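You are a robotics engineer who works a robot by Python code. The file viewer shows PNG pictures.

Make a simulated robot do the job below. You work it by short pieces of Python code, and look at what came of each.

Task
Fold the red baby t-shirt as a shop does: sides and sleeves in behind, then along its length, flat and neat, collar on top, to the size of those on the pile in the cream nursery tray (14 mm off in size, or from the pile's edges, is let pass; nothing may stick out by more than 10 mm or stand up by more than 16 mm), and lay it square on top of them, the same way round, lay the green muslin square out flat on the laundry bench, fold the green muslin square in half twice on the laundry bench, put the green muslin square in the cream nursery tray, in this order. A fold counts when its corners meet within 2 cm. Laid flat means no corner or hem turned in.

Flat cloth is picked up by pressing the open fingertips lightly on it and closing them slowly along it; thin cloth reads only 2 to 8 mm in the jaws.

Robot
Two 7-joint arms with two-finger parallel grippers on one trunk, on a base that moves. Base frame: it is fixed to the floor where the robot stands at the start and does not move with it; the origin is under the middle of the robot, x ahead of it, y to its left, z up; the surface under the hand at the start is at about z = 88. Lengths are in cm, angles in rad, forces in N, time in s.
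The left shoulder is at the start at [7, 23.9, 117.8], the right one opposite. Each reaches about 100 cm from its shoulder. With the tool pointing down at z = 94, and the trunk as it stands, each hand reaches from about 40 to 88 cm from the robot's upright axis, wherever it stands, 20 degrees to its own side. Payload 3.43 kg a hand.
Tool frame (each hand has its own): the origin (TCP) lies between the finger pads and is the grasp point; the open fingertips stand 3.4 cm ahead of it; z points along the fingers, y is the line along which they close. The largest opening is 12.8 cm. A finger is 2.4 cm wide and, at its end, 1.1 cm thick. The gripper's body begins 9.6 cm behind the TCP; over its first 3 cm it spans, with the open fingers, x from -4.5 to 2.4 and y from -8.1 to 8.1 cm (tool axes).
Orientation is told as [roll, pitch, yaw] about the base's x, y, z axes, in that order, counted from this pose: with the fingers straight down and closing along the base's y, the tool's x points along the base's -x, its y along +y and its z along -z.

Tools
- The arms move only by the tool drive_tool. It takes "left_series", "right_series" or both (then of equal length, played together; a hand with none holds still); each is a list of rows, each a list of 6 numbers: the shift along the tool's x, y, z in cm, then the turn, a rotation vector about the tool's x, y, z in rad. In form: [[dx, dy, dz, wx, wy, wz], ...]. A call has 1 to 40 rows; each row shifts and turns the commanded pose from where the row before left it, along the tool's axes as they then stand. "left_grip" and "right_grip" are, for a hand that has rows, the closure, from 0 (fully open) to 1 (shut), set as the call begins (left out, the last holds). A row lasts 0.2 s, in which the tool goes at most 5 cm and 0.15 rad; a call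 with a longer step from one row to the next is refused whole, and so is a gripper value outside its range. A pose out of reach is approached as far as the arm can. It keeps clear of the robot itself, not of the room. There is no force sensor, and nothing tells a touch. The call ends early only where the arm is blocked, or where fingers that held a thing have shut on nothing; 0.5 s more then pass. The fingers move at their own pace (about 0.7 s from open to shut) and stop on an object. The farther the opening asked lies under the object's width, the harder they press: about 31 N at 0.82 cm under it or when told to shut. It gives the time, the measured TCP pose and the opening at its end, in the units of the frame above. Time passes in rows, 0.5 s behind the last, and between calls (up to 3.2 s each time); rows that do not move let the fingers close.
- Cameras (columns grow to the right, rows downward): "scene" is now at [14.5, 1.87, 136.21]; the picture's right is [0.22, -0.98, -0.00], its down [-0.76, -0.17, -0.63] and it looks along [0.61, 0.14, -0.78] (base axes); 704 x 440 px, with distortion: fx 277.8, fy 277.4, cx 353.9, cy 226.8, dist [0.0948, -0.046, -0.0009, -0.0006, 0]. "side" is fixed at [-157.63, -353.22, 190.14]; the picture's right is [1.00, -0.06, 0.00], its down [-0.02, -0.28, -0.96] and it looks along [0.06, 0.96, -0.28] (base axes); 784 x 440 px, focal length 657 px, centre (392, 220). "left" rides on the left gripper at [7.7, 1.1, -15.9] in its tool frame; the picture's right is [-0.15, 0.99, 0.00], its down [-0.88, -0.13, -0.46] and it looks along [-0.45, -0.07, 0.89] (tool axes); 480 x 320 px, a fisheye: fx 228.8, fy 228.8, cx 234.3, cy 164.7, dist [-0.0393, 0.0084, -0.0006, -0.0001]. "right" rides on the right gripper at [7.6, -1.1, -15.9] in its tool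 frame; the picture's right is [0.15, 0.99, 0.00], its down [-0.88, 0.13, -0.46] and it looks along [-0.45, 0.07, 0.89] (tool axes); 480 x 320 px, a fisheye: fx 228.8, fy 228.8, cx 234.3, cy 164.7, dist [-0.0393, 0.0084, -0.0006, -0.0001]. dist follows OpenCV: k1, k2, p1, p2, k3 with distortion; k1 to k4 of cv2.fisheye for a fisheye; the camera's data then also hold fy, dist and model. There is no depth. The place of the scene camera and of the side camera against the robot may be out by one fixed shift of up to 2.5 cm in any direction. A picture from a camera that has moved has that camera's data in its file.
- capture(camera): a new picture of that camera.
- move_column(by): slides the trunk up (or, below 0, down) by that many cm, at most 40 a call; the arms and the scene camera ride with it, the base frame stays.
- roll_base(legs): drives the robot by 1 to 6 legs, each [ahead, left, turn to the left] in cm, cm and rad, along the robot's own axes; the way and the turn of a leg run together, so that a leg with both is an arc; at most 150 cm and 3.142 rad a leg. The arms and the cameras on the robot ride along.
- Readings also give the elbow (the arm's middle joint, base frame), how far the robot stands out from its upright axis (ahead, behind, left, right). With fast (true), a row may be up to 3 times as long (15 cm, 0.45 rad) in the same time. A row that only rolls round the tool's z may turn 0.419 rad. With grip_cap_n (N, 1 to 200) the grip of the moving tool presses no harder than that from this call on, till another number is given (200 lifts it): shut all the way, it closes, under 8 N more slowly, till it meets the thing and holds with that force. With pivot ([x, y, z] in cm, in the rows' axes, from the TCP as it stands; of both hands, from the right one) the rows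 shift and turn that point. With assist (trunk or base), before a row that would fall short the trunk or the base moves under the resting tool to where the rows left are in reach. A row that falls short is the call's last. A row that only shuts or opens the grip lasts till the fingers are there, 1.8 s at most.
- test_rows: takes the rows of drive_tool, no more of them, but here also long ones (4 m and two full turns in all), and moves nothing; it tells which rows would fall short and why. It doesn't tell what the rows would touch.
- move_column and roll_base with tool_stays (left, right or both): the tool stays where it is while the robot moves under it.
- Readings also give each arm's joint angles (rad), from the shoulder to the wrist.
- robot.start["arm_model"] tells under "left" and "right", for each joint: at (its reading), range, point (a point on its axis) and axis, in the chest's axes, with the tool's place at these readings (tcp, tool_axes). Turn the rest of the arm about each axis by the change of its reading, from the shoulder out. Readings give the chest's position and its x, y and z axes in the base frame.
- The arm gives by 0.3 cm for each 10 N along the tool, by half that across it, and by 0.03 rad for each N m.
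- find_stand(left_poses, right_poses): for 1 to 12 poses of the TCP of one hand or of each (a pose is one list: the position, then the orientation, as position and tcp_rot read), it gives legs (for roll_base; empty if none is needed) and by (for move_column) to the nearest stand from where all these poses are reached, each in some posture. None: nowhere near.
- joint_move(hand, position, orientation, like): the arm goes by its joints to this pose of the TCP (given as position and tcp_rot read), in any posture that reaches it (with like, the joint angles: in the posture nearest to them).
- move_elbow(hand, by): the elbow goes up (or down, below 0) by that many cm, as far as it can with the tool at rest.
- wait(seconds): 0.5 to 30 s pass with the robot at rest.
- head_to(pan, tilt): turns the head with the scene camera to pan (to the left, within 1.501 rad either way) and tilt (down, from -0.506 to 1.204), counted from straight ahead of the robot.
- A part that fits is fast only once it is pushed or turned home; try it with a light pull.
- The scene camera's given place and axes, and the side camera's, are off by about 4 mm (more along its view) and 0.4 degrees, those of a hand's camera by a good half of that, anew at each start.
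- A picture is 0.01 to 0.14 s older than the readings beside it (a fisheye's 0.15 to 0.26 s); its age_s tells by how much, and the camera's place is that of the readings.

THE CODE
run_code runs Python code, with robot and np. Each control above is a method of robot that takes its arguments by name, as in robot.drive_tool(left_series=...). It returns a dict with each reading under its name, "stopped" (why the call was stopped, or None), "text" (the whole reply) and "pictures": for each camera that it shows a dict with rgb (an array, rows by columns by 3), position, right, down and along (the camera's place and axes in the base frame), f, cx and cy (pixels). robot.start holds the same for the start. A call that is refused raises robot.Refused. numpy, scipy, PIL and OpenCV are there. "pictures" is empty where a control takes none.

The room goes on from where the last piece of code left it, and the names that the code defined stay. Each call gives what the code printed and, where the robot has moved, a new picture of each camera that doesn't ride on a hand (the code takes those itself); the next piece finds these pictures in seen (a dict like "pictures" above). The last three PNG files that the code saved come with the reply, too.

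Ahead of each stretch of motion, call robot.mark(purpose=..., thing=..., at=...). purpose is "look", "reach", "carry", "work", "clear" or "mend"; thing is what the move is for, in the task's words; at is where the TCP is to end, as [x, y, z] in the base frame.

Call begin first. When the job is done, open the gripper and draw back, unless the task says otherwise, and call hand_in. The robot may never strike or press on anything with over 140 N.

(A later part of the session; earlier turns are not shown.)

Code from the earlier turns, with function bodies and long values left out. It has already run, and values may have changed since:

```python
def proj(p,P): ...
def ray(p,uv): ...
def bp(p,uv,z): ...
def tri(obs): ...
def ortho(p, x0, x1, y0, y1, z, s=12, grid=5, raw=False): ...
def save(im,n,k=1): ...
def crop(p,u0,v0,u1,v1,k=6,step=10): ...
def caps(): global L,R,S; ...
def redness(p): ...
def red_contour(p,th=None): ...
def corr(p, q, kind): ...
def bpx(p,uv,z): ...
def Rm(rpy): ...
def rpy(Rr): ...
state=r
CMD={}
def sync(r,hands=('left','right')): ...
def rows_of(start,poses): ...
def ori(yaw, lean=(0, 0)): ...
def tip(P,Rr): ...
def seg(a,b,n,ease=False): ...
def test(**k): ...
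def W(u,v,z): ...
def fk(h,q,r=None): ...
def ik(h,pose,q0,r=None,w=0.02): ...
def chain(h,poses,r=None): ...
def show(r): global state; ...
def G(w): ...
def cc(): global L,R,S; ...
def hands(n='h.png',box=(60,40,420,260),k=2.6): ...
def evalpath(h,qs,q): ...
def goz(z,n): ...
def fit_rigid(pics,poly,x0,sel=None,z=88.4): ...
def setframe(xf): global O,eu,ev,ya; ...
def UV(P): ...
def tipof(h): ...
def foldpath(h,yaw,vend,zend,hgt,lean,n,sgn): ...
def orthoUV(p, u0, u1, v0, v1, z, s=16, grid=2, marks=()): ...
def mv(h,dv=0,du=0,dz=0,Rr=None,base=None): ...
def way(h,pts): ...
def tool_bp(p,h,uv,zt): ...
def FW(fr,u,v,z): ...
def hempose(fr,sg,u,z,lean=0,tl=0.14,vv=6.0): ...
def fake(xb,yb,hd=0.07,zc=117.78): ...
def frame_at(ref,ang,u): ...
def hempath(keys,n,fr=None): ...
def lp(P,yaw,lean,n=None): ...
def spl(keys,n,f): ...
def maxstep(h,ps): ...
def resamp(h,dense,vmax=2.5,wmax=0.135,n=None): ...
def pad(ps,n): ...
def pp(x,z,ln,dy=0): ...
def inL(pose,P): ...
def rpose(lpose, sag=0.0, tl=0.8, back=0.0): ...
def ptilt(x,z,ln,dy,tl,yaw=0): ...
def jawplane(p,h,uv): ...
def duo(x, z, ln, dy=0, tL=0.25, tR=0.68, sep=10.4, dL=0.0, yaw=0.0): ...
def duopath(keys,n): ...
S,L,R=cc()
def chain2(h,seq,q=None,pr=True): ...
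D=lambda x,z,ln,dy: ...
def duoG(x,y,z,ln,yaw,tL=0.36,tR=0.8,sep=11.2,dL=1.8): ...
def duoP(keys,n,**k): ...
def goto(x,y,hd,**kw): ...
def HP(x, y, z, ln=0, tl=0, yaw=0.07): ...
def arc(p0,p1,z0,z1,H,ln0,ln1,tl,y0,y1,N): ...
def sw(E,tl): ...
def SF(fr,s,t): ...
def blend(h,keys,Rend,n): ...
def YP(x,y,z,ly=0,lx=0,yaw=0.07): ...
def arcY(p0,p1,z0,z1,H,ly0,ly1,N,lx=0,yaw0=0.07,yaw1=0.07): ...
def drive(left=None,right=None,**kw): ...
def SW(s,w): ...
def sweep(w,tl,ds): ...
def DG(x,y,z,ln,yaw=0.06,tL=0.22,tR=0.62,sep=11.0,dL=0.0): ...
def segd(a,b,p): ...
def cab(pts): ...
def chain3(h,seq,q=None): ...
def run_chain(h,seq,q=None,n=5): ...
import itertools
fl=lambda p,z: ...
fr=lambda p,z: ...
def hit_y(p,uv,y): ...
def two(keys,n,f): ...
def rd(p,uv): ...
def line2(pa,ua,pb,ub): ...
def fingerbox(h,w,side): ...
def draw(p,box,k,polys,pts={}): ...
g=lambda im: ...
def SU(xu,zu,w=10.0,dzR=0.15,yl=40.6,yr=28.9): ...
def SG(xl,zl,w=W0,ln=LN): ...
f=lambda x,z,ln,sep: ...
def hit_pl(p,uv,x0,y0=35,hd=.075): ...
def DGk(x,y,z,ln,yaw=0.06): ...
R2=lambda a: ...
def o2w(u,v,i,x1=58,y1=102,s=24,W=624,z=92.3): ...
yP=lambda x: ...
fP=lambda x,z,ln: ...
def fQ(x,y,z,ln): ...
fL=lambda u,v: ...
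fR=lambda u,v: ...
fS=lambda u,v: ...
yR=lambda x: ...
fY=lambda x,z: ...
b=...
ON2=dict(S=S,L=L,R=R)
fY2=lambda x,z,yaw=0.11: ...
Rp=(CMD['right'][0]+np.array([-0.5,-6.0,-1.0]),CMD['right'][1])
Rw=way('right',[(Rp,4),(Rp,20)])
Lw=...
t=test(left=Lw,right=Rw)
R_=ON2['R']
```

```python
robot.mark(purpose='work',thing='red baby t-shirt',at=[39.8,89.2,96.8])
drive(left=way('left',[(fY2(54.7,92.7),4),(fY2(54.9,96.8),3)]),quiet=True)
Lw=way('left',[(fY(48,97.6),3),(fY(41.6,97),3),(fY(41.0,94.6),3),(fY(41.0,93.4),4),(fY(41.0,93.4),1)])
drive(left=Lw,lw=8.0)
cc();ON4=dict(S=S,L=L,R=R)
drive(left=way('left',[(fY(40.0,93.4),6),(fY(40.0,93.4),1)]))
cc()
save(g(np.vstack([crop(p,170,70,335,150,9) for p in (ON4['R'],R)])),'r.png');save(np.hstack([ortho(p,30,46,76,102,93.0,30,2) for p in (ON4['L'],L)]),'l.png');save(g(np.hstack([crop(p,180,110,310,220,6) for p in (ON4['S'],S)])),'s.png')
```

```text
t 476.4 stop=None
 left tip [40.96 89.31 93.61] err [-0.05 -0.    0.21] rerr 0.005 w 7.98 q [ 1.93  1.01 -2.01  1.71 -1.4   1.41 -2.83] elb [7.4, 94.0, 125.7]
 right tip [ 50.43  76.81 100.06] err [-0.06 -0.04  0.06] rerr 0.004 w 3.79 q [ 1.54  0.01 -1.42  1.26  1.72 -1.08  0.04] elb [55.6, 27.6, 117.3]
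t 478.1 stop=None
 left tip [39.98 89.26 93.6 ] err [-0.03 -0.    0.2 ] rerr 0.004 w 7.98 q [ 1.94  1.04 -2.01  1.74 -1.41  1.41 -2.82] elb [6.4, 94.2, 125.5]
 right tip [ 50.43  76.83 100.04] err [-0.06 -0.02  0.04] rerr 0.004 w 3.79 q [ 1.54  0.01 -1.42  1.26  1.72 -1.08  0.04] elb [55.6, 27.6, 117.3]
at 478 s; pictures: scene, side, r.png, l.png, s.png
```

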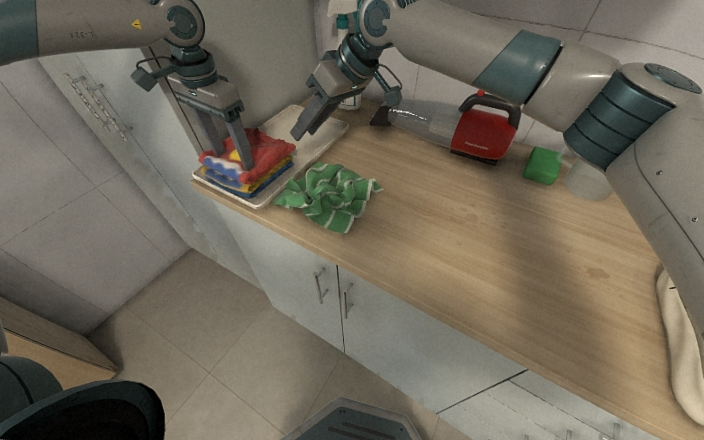

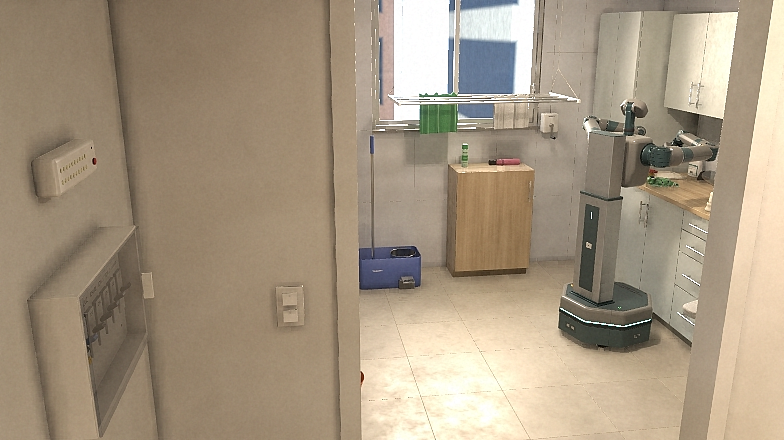

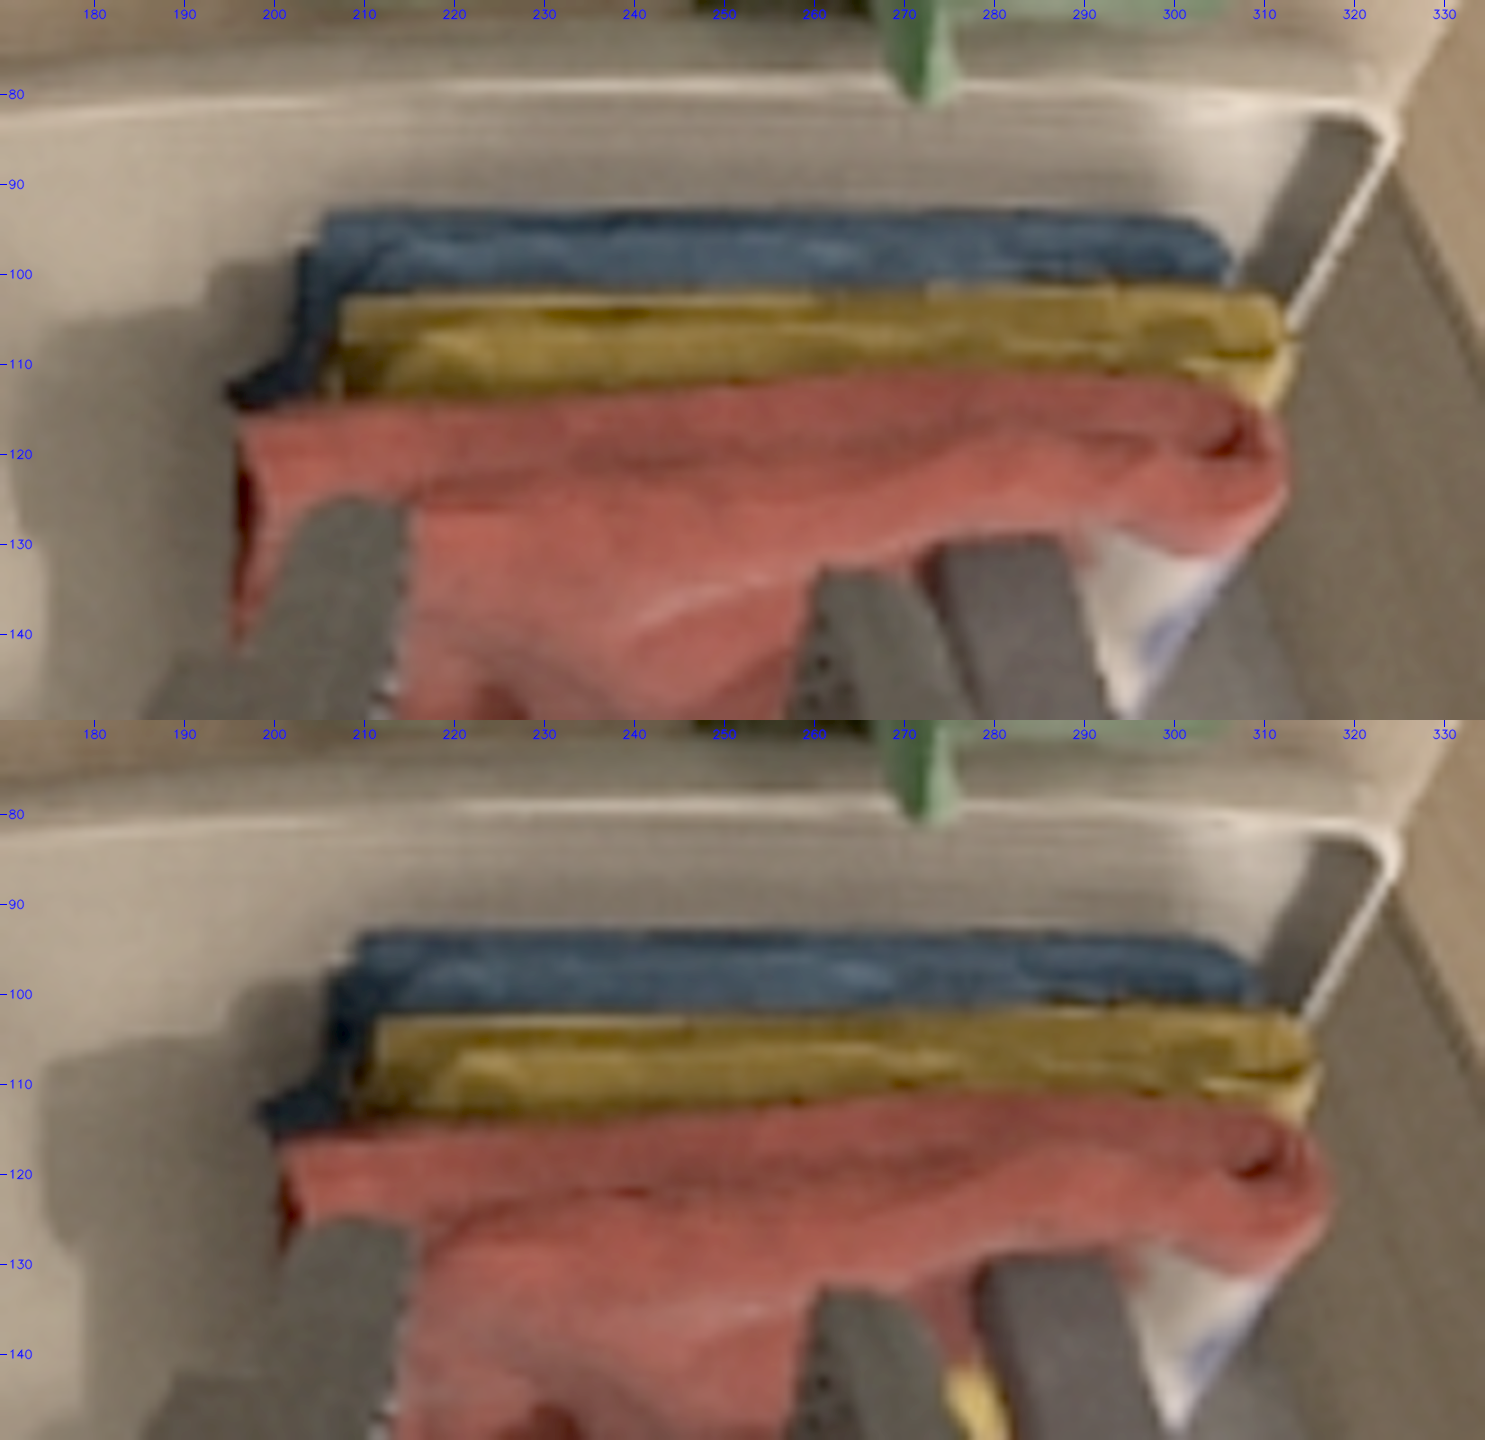

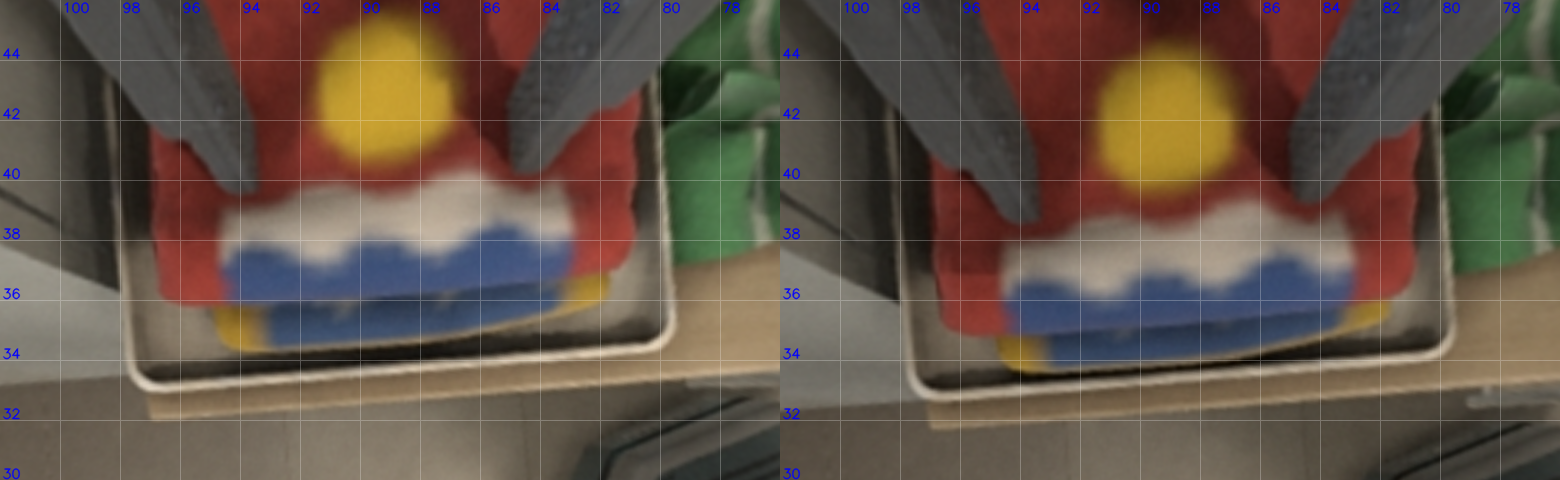

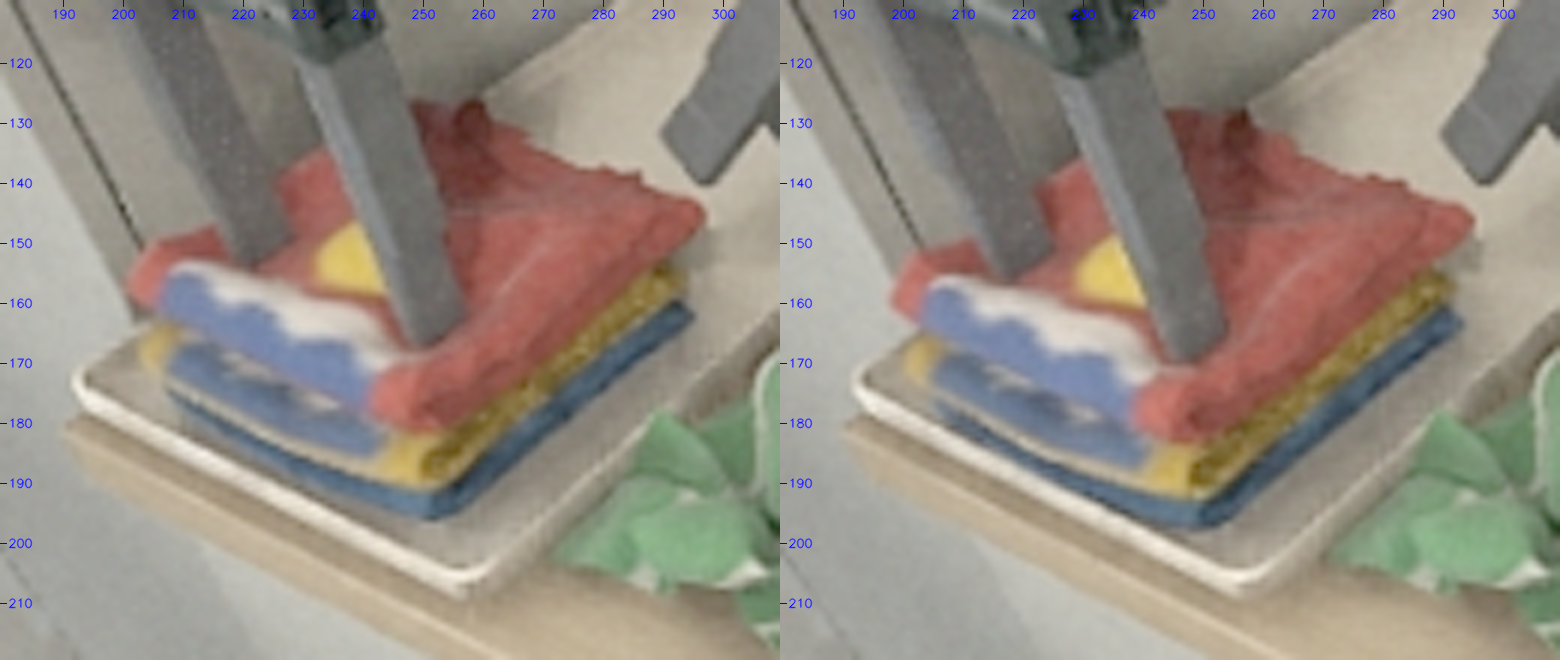

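```python
ON5=dict(S=S,L=L,R=R)
drive(left=way('left',[(fY(39.25,93.4),5),(fY(39.25,93.4),1)]))
cc()
save(g(np.vstack([crop(p,170,70,335,150,9) for p in (ON5['R'],R)])),'r.png');save(np.hstack([ortho(p,30,46,76,102,91.3,30,2) for p in (ON5['L'],L)]),'l.png');save(g(np.hstack([crop(p,180,110,310,220,6) for p in (ON5['S'],S)])),'s.png');print(L['position'])
```

```text
t 479.5 stop=None
 left tip [39.32 89.17 93.6 ] err [ 0.05 -0.05  0.2 ] rerr 0.006 w 7.98 q [ 1.94  1.05 -2.01  1.76 -1.42  1.42 -2.81] elb [5.7, 94.3, 125.4]
 right tip [ 50.43  76.83 100.04] err [-0.06 -0.02  0.04] rerr 0.004 w 3.79 q [ 1.54  0.01 -1.42  1.26  1.72 -1.08  0.04] elb [55.6, 27.6, 117.3]
[ 31.416  89.87  112.912]
at 479 s; pictures: scene, side, r.png, l.png, s.png
```

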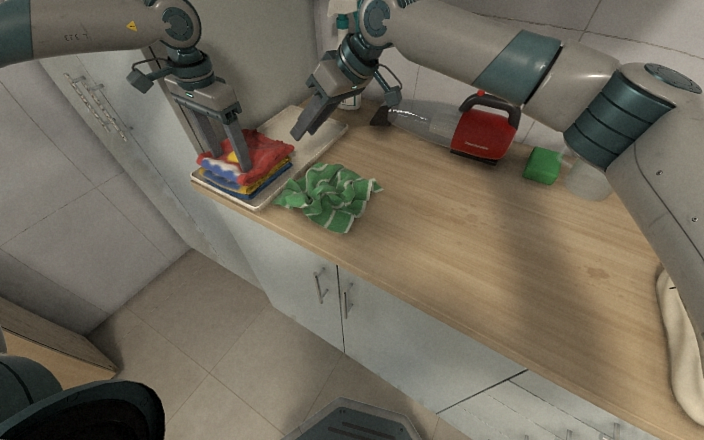

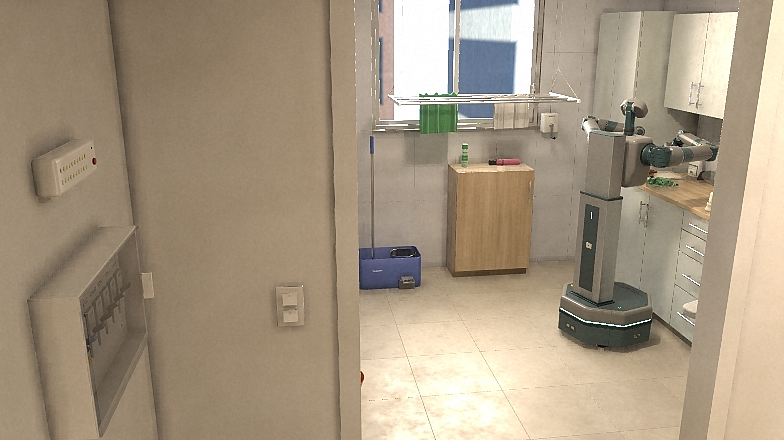

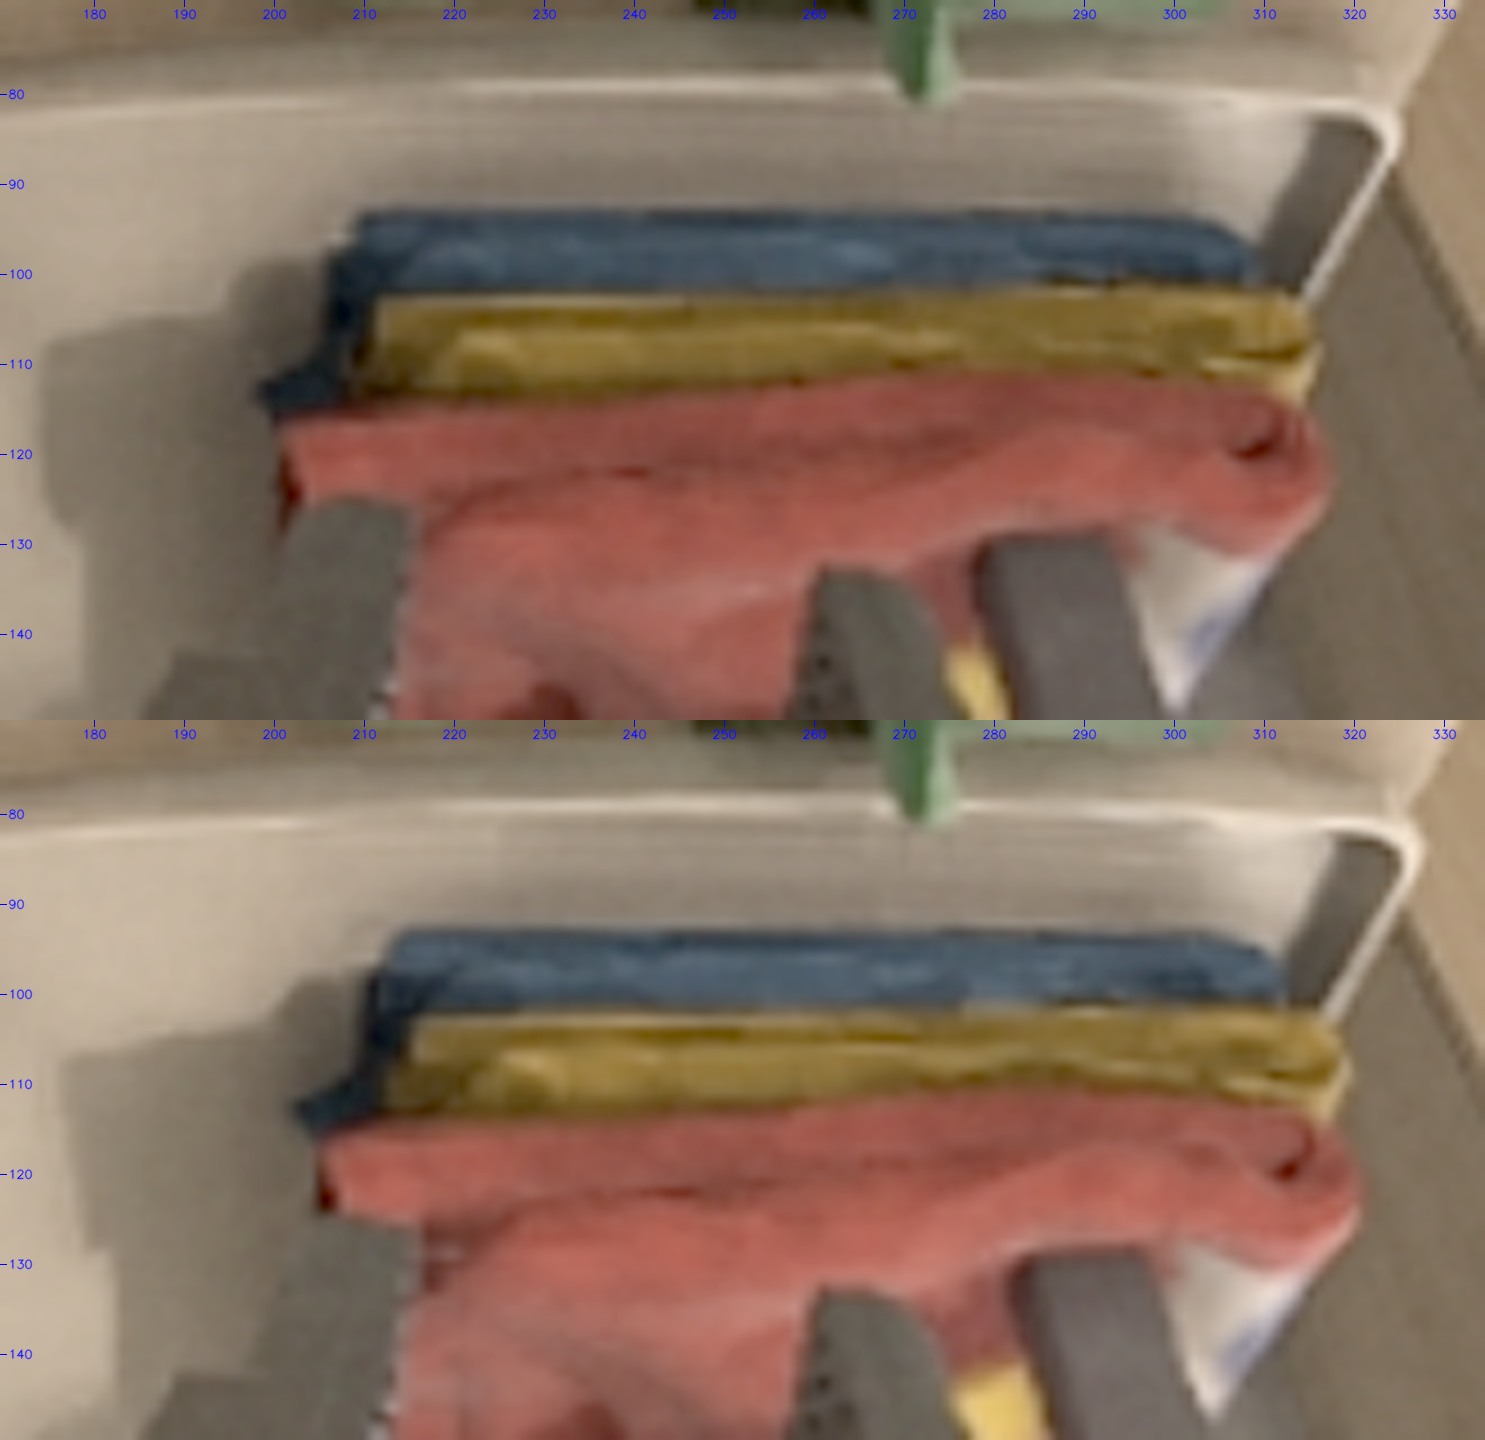

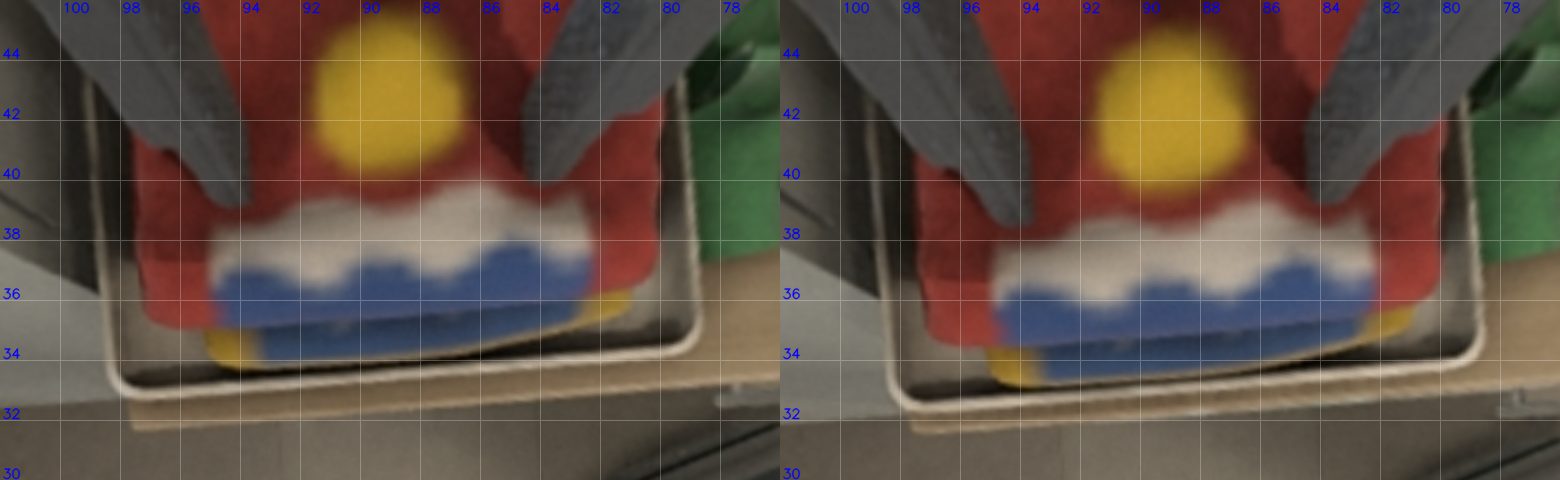

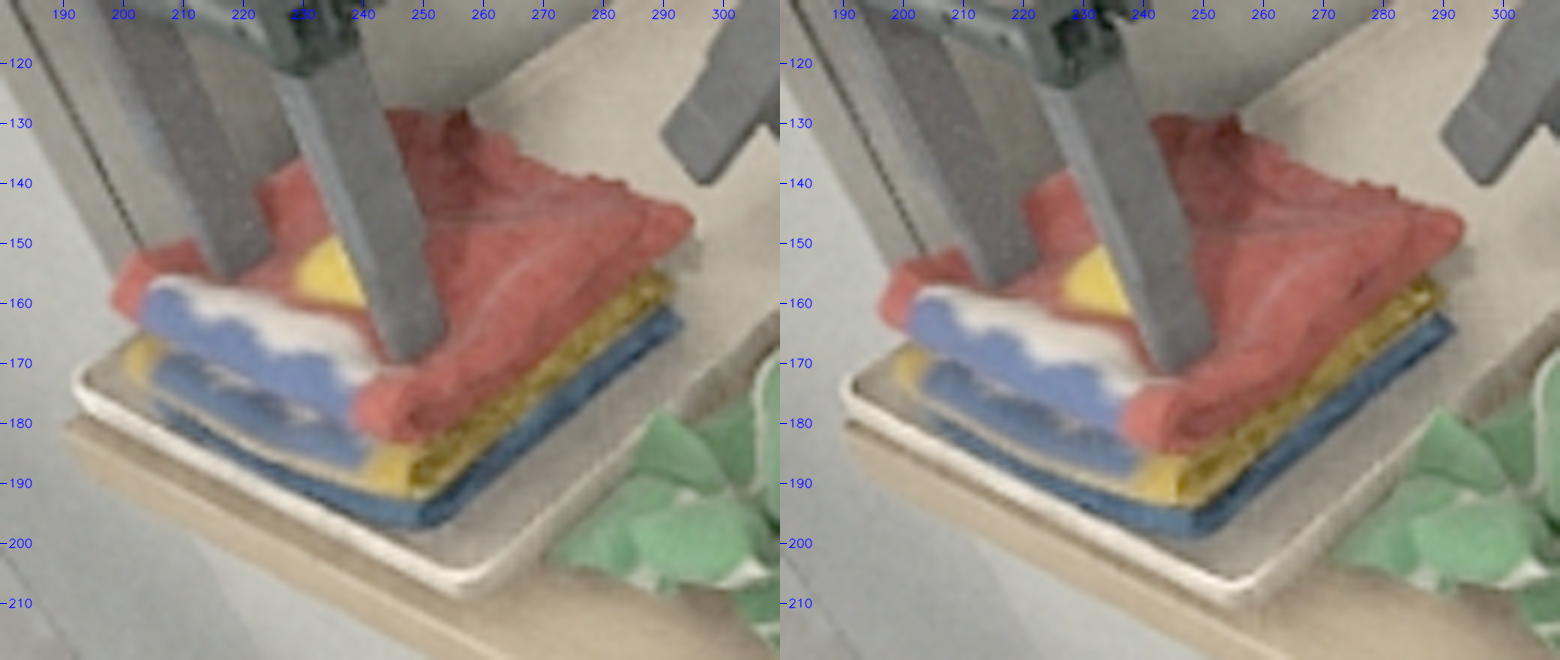

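```python
ON6=dict(S=S,L=L,R=R)
def lead(pose):
    P,Rr=pose;t=P+3.4*Rr[:,2];C=np.array([t+a*1.2*Rr[:,0]+b*1.1*Rr[:,1] for a in(-1,1) for b in(-1,1)]);return C
PZ=lambda x,y=89.9,z=91.3:HP(x,y,z,0.7,-0.7,0.075)
print(np.round(lead(PZ(31)),2))
robot.mark(purpose='mend',thing='pile in the cream nursery tray',at=[29.5,87.7,93.3])
Rw=blend('right',[[42,75,99,.3],[33,78,96,.7],[30,85,92.8,.95],[30.8,89.9,91.3,1]],PZ(31)[1],18)
t=test(right=Rw+[PZ(32),PZ(33.8)])
if 'every row' in t['text']: drive(right=Rw,rw=0,grip_cap_n=200)
cc();save(g(R['rgb']),'r.png',3);save(ortho(L,28,46,76,102,91.0,36,2),'l.png');save(g(crop(S,170,100,320,230,7)),'s.png')
```

```text
[[31.27 90.84 92.6 ]
 [29.6  90.71 91.18]
 [32.4  89.09 91.42]
 [30.73 88.96 90.  ]]
right hand would fall short: row 13, 14, 15, 16, 17, 18 (row 13: joint 2 at its end (1 is at the shoulder); short by 1.2 cm and 0.035 rad; no clear posture reaches the last pose from here; it does with the base 7.1 cm ahead and 7.1 to the left; it does with the tool turned by [0.052, 0.14, 0.209] rad about the base axes; with assist the robot looks for a place from which the rows are in reach)
at 479 s; pictures: scene, side, r.png, l.png, s.png
```

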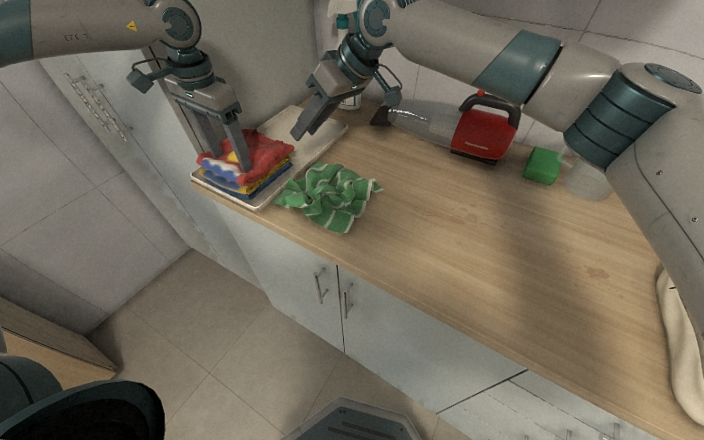

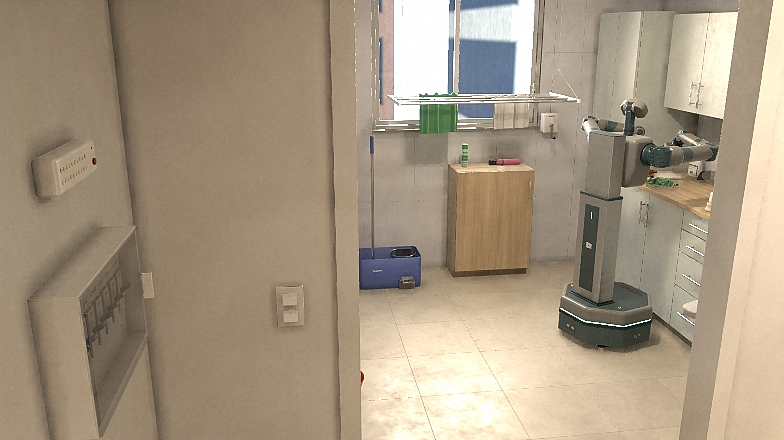

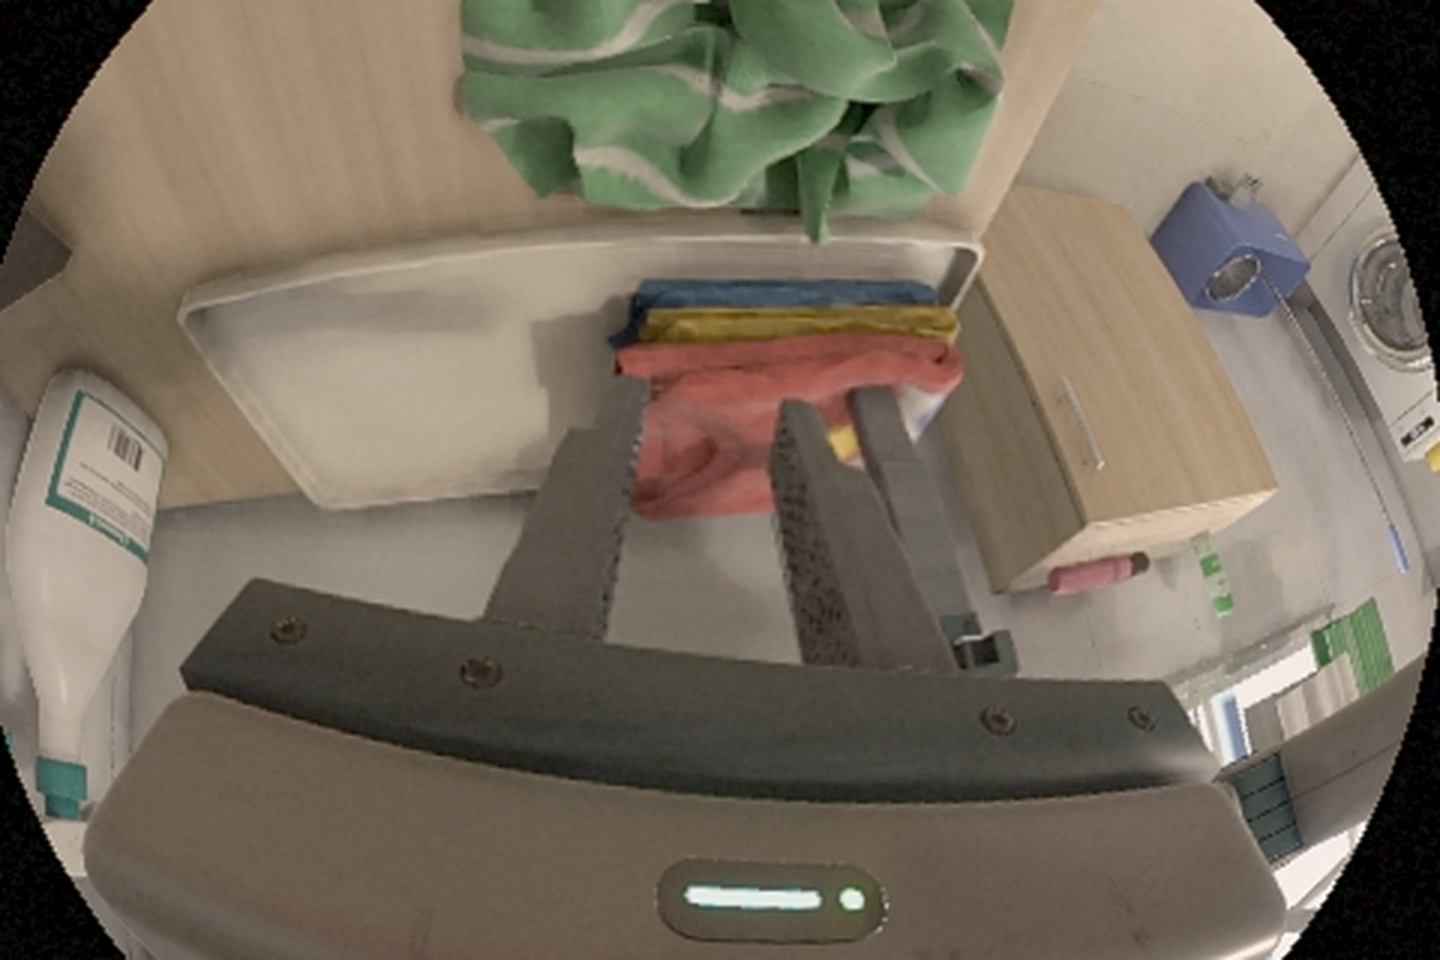

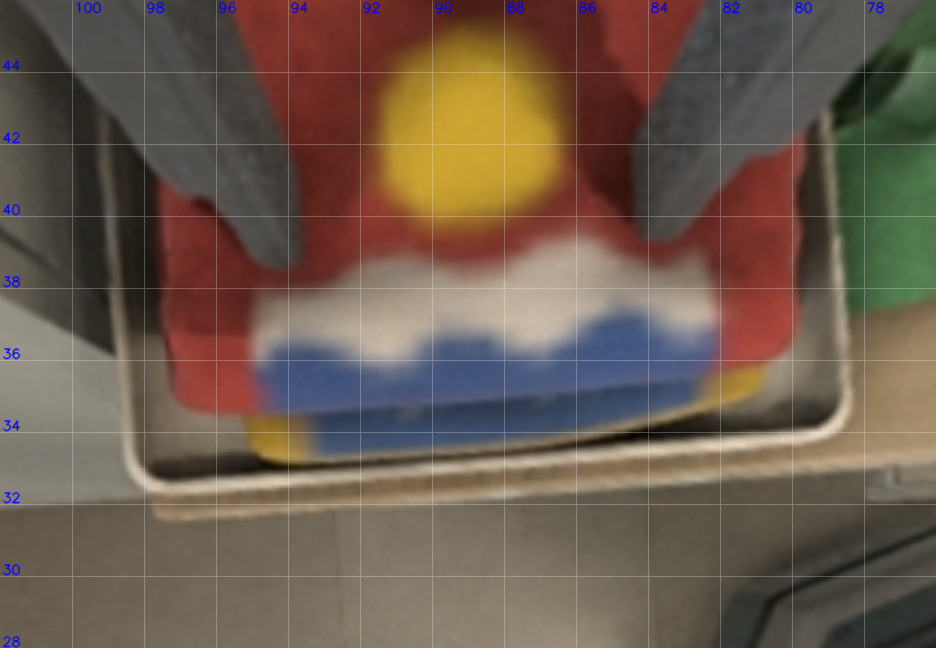

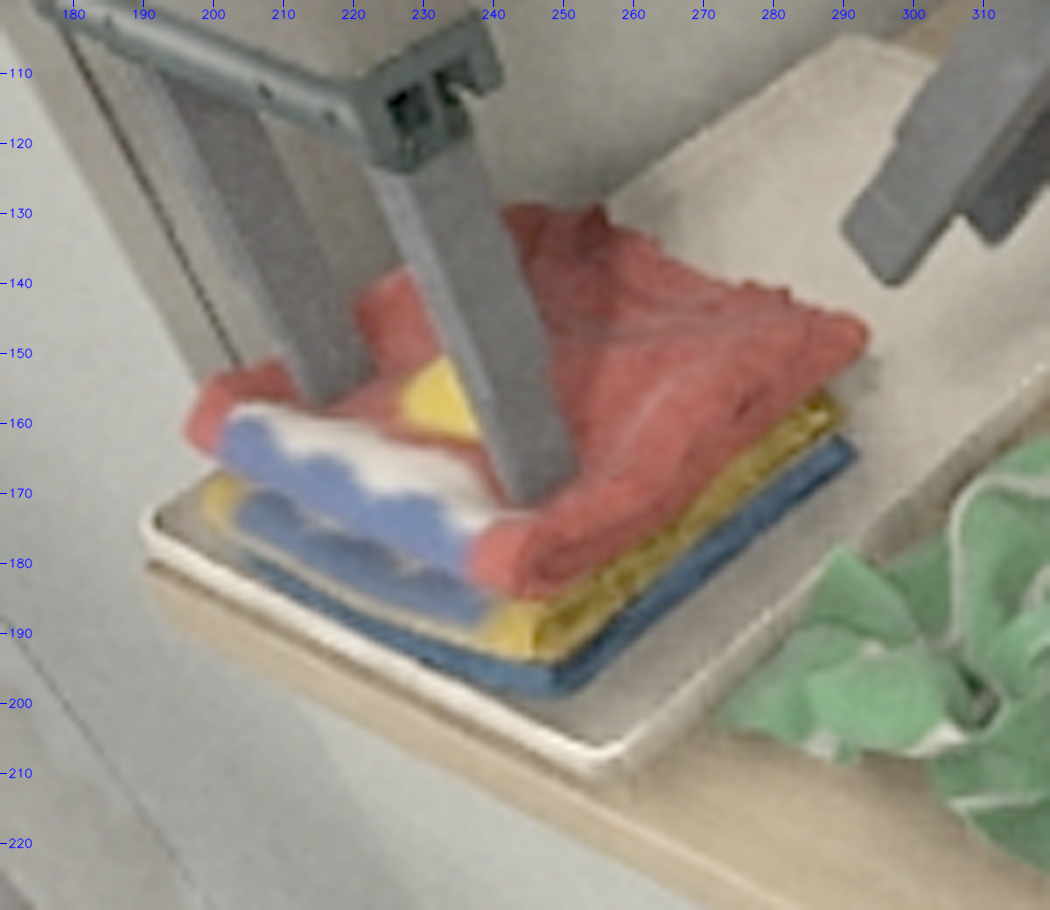

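```python
def boxpts(lo,hi,st=0.8):
    ax=[np.linspace(a,b,max(2,int((b-a)/st)+1)) for a,b in zip(lo,hi)];return np.stack(np.meshgrid(*ax),-1).reshape(-1,3)
def handpts(pose,w,h):
    P,Rr=pose;s=1 if h=='left' else -1
    B=[boxpts((-1.2,w/2,-9.6),(1.2,w/2+1.7,3.4)),boxpts((-1.2,-w/2-1.7,-9.6),(1.2,-w/2,3.4)),boxpts((-4.5,-8.1,-12.6),(2.4,8.1,-9.6),1.2),boxpts((-4,-6,-16),(3,6,-12.6),1.5),boxpts((-4.5,-4.5,-28),(4.5,4.5,-16),2),boxpts((6,s*1.1-2,-20),(10,s*1.1+2,-15),1.2)]
    return np.vstack(B)@Rr.T+P
from scipy.spatial import cKDTree
TL=cKDTree(handpts(CMD['left'],8,'left'))
q0=np.array(state['right_joint angles'])
for ln,tl,yw in itertools.product((0.2,0.35,0.5),(-0.75,-0.9,-1.05),(0.075,0.35)):
    p0=HP(30.8,89.9,91.3,ln,tl,yw);p1=HP(33.8,90.1,91.3,ln,tl,yw)
    o=run_chain('right',[(CMD['right'],b),(p0,b),(p1,b)],None,4)
    hp=handpts(p1,0,'right')
    print(ln,tl,yw,'err %.2f j2 %.2f'%(o[1][1],o[1][0][1]),'gap %.1f'%TL.query(hp)[0].min(),'cam',np.round(p1[0]+p1[1]@np.array([10,-1.1,-15]),1),'low %.2f'%lead(p1)[:,2].min())
```

```text
Traceback (most recent call last):
  File "code136", line 7, in run_chain
    else: rr=fake(*r);q,e_=ik(h,P,q,rr)
                           ~~^^^^^^^^^^
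  File "code9", line 16, in ik
    s=least_squares(f,np.clip(q0,lo+.021,hi-.021),bounds=(lo+.02,hi-.02));return s.x,np.linalg.norm(s.fun[:6])
  File "code9", line 15, in f
    p,Rr,_=fk(h,q,r);return np.r_[(p-pose[0]),20*Rot.from_matrix(Rr@pose[1].T).as_rotvec(),w*(q-q0)]
           ~~^^^^^^^
  File "code9", line 10, in fk
    C=np.array(r['chest axes']).T;c=np.array(r['chest position'])
                                    ~~~~~~~~^^^^^^^^^^^^^^^^^^^^^
ValueError: setting an array element with a sequence. The requested array has an inhomogeneous shape after 1 dimensions. The detected shape was (3,) + inhomogeneous part.
at 479 s; pictures: none, as the robot has not moved
```

```python
def BN(): return (*state['robot x, y, heading'],117.8)
for ln,tl,yw in itertools.product((0.2,0.35,0.5),(-0.75,-0.9,-1.05),(0.075,0.35)):
    p0=HP(30.8,89.9,91.3,ln,tl,yw);p1=HP(33.8,90.1,91.3,ln,tl,yw)
    o=run_chain('right',[(CMD['right'],BN()),(p0,BN()),(p1,BN())],None,4)
    hp=handpts(p1,0,'right')
    print(ln,tl,yw,'err %.2f j2 %.2f'%(o[1][1],o[1][0][1]),'gap %.1f'%TL.query(hp)[0].min(),'cam',np.round(p1[0]+p1[1]@np.array([10,-1.1,-15]),1),'low %.2f'%lead(p1)[:,2].min())
```

```text
0.2 -0.75 0.075 err 0.52 j2 -0.38 gap 0.3 cam [35.  70.3 98. ] low 90.28
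0.2 -0.75 0.35 err 0.00 j2 -0.35 gap 0.1 cam [40.4 71.4 98. ] low 90.28
0.2 -0.9 0.075 err 0.00 j2 -0.33 gap 0.5 cam [35.7 69.6 95.1] low 90.16
0.2 -0.9 0.35 err 0.00 j2 -0.28 gap 0.3 cam [41.2 70.8 95.1] low 90.16
0.2 -1.05 0.075 err 0.00 j2 -0.27 gap 2.1 cam [36.3 69.3 92. ] low 90.06
0.2 -1.05 0.35 err 0.00 j2 -0.22 gap 0.7 cam [41.9 70.8 92. ] low 90.06
0.35 -0.75 0.075 err 1.36 j2 -0.38 gap 0.4 cam [34.  70.2 97.9] low 90.15
0.35 -0.75 0.35 err 0.00 j2 -0.36 gap 0.2 cam [39.4 71.  97.9] low 90.15
0.35 -0.9 0.075 err 0.00 j2 -0.36 gap 0.5 cam [35.1 69.5 95.1] low 90.04
0.35 -0.9 0.35 err 0.00 j2 -0.28 gap 0.3 cam [40.7 70.7 95.1] low 90.04
0.35 -1.05 0.075 err 0.00 j2 -0.29 gap 2.1 cam [36.2 69.3 92.1] low 89.95
0.35 -1.05 0.35 err 0.00 j2 -0.22 gap 0.7 cam [41.8 70.7 92.1] low 89.95
0.5 -0.75 0.075 err 2.18 j2 -0.38 gap 1.8 cam [33.1 70.1 97.7] low 90.05
0.5 -0.75 0.35 err 0.00 j2 -0.37 gap 0.2 cam [38.5 70.7 97.7] low 90.05
0.5 -0.9 0.075 err 0.00 j2 -0.38 gap 1.8 cam [34.6 69.5 95. ] low 89.95
0.5 -0.9 0.35 err 0.00 j2 -0.29 gap 0.5 cam [40.2 70.5 95. ] low 89.95
0.5 -1.05 0.075 err 0.00 j2 -0.31 gap 2.1 cam [36.1 69.3 92.2] low 89.86
0.5 -1.05 0.35 err 0.00 j2 -0.22 gap 1.2 cam [41.7 70.7 92.2] low 89.86
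at 479 s; pictures: none, as the robot has not moved
```

```python
robot.mark(purpose='work',thing='cream nursery tray',at=[56,85.5,91.8])
PT=lambda z:HP(56.6,87.5,z,0.2,-0.62,0.075)
Rw=blend('right',[[54.5,81,98,.5],[56.6,86,93.5,.95],[56.6,87.5,90.2,1]],PT(90)[1],10)+seg(PT(90.2),PT(89.0),4)
print('gap',min(TL.query(handpts(p,1,'right'))[0].min() for p in Rw),lead(PT(89.0))[:,2].min())
t=test(right=Rw)
if 'every row' in t['text']: drive(right=Rw,rw=0,grip_cap_n=200)
cc();save(g(R['rgb']),'r.png',3);save(g(crop(S,170,90,340,230,6)),'s.png')
```

```text
gap 2.196939613815386 88.09811996645355
every row is in reach
t 482.6 stop=None
 left tip [39.25 89.18 93.6 ] err [-0.01 -0.04  0.2 ] rerr 0.004 w 7.98 q [ 1.96  1.05 -2.04  1.76 -1.41  1.41 -2.81] elb [5.7, 94.2, 125.7]
 right tip [56.59 87.55 89.22] err [-0.01  0.05  0.22] rerr 0.004 w 0.00 q [ 1.47 -0.28 -1.62  0.84  1.39 -0.85 -0.14] elb [48.2, 37.8, 113.9]
at 483 s; pictures: scene, side, r.png, s.png
```

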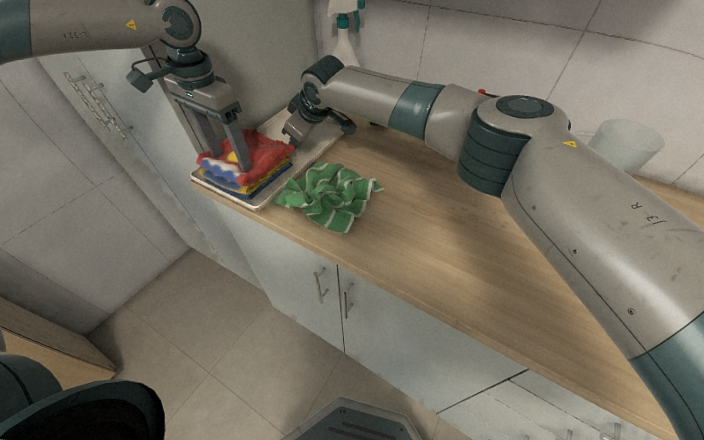

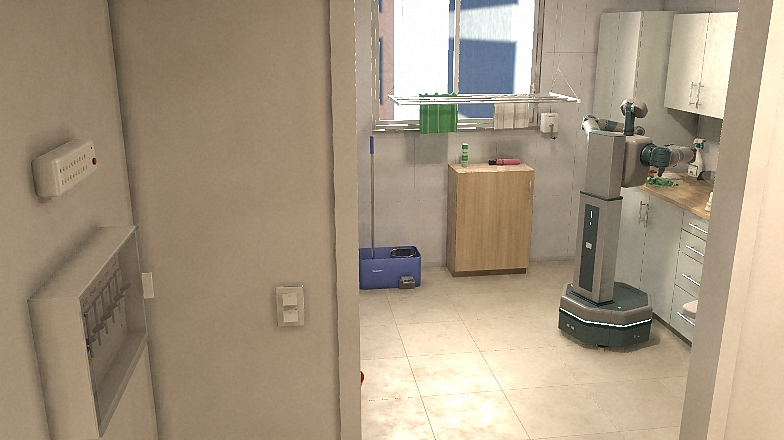

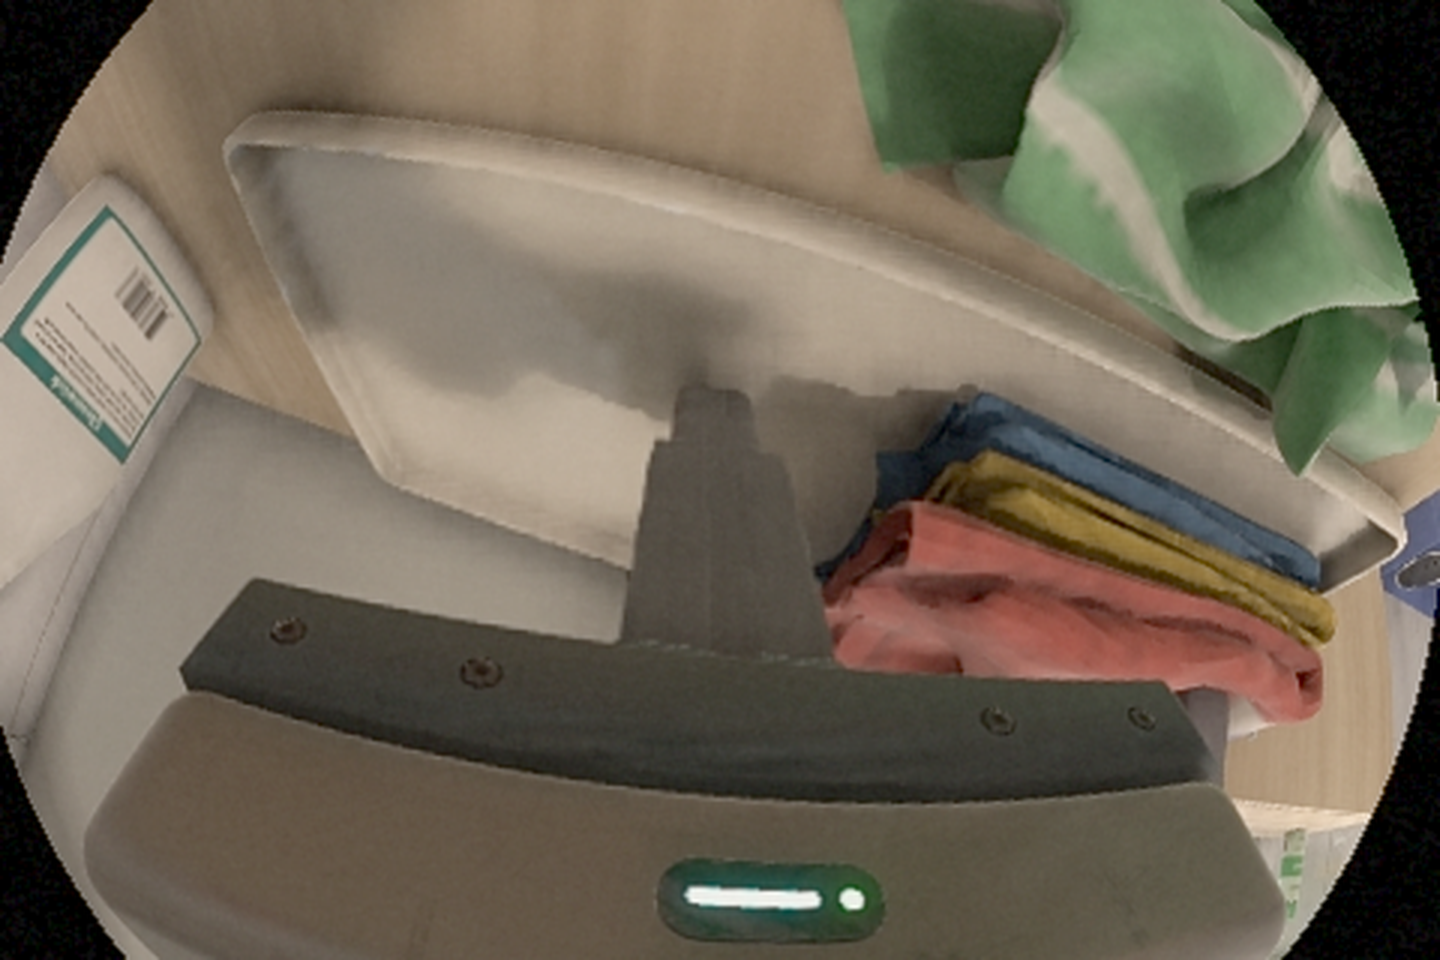

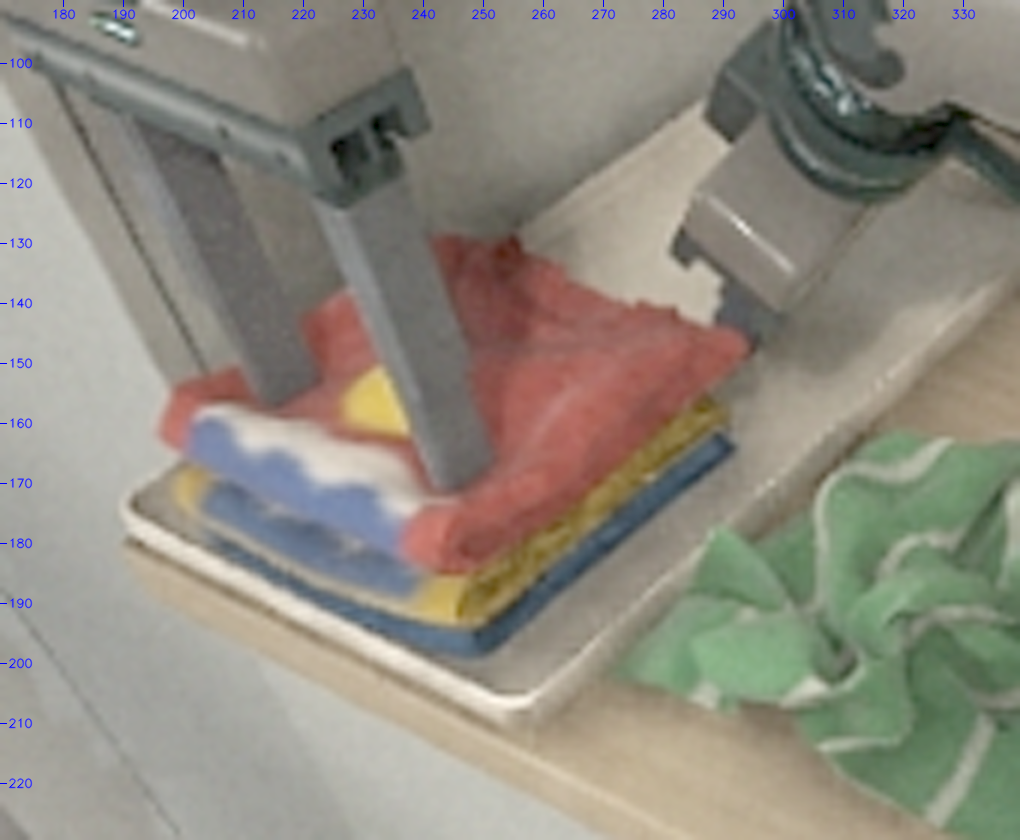

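```python
ON7=dict(S=S,L=L,R=R)
robot.mark(purpose='work',thing='red baby t-shirt',at=[38.1,89.1,96.8])
Lp=YP(38.1,89.08,93.42,0,0,0.09)
drive(left=way('left',[(CMD['left'],2),(Lp,7),(Lp,1)]),right=way('right',[(PT(88.85),2),(PT(88.85),8)]))
cc()
save(g(np.vstack([crop(p,260,115,470,250,7) for p in (ON7['R'],R)])),'r.png',0.8);save(np.hstack([ortho(p,30,46,76,102,91.3,30,2) for p in (ON7['L'],L)]),'l.png');save(g(np.hstack([crop(p,180,110,310,220,6) for p in (ON7['S'],S)])),'s.png');print(L['position'])
```

```text
t 484.9 stop=None
 left tip [37.97 89.02 93.5 ] err [-0.13 -0.07  0.08] rerr 0.004 w 7.98 q [ 1.97  1.07 -2.04  1.8  -1.42  1.42 -2.78] elb [4.7, 94.4, 125.5]
 right tip [56.58 87.55 89.22] err [-0.02  0.04  0.36] rerr 0.006 w 0.00 q [ 1.47 -0.28 -1.62  0.84  1.39 -0.85 -0.14] elb [48.3, 37.8, 113.8]
[ 30.145  89.479 112.852]
at 485 s; pictures: scene, side, r.png, l.png, s.png
```

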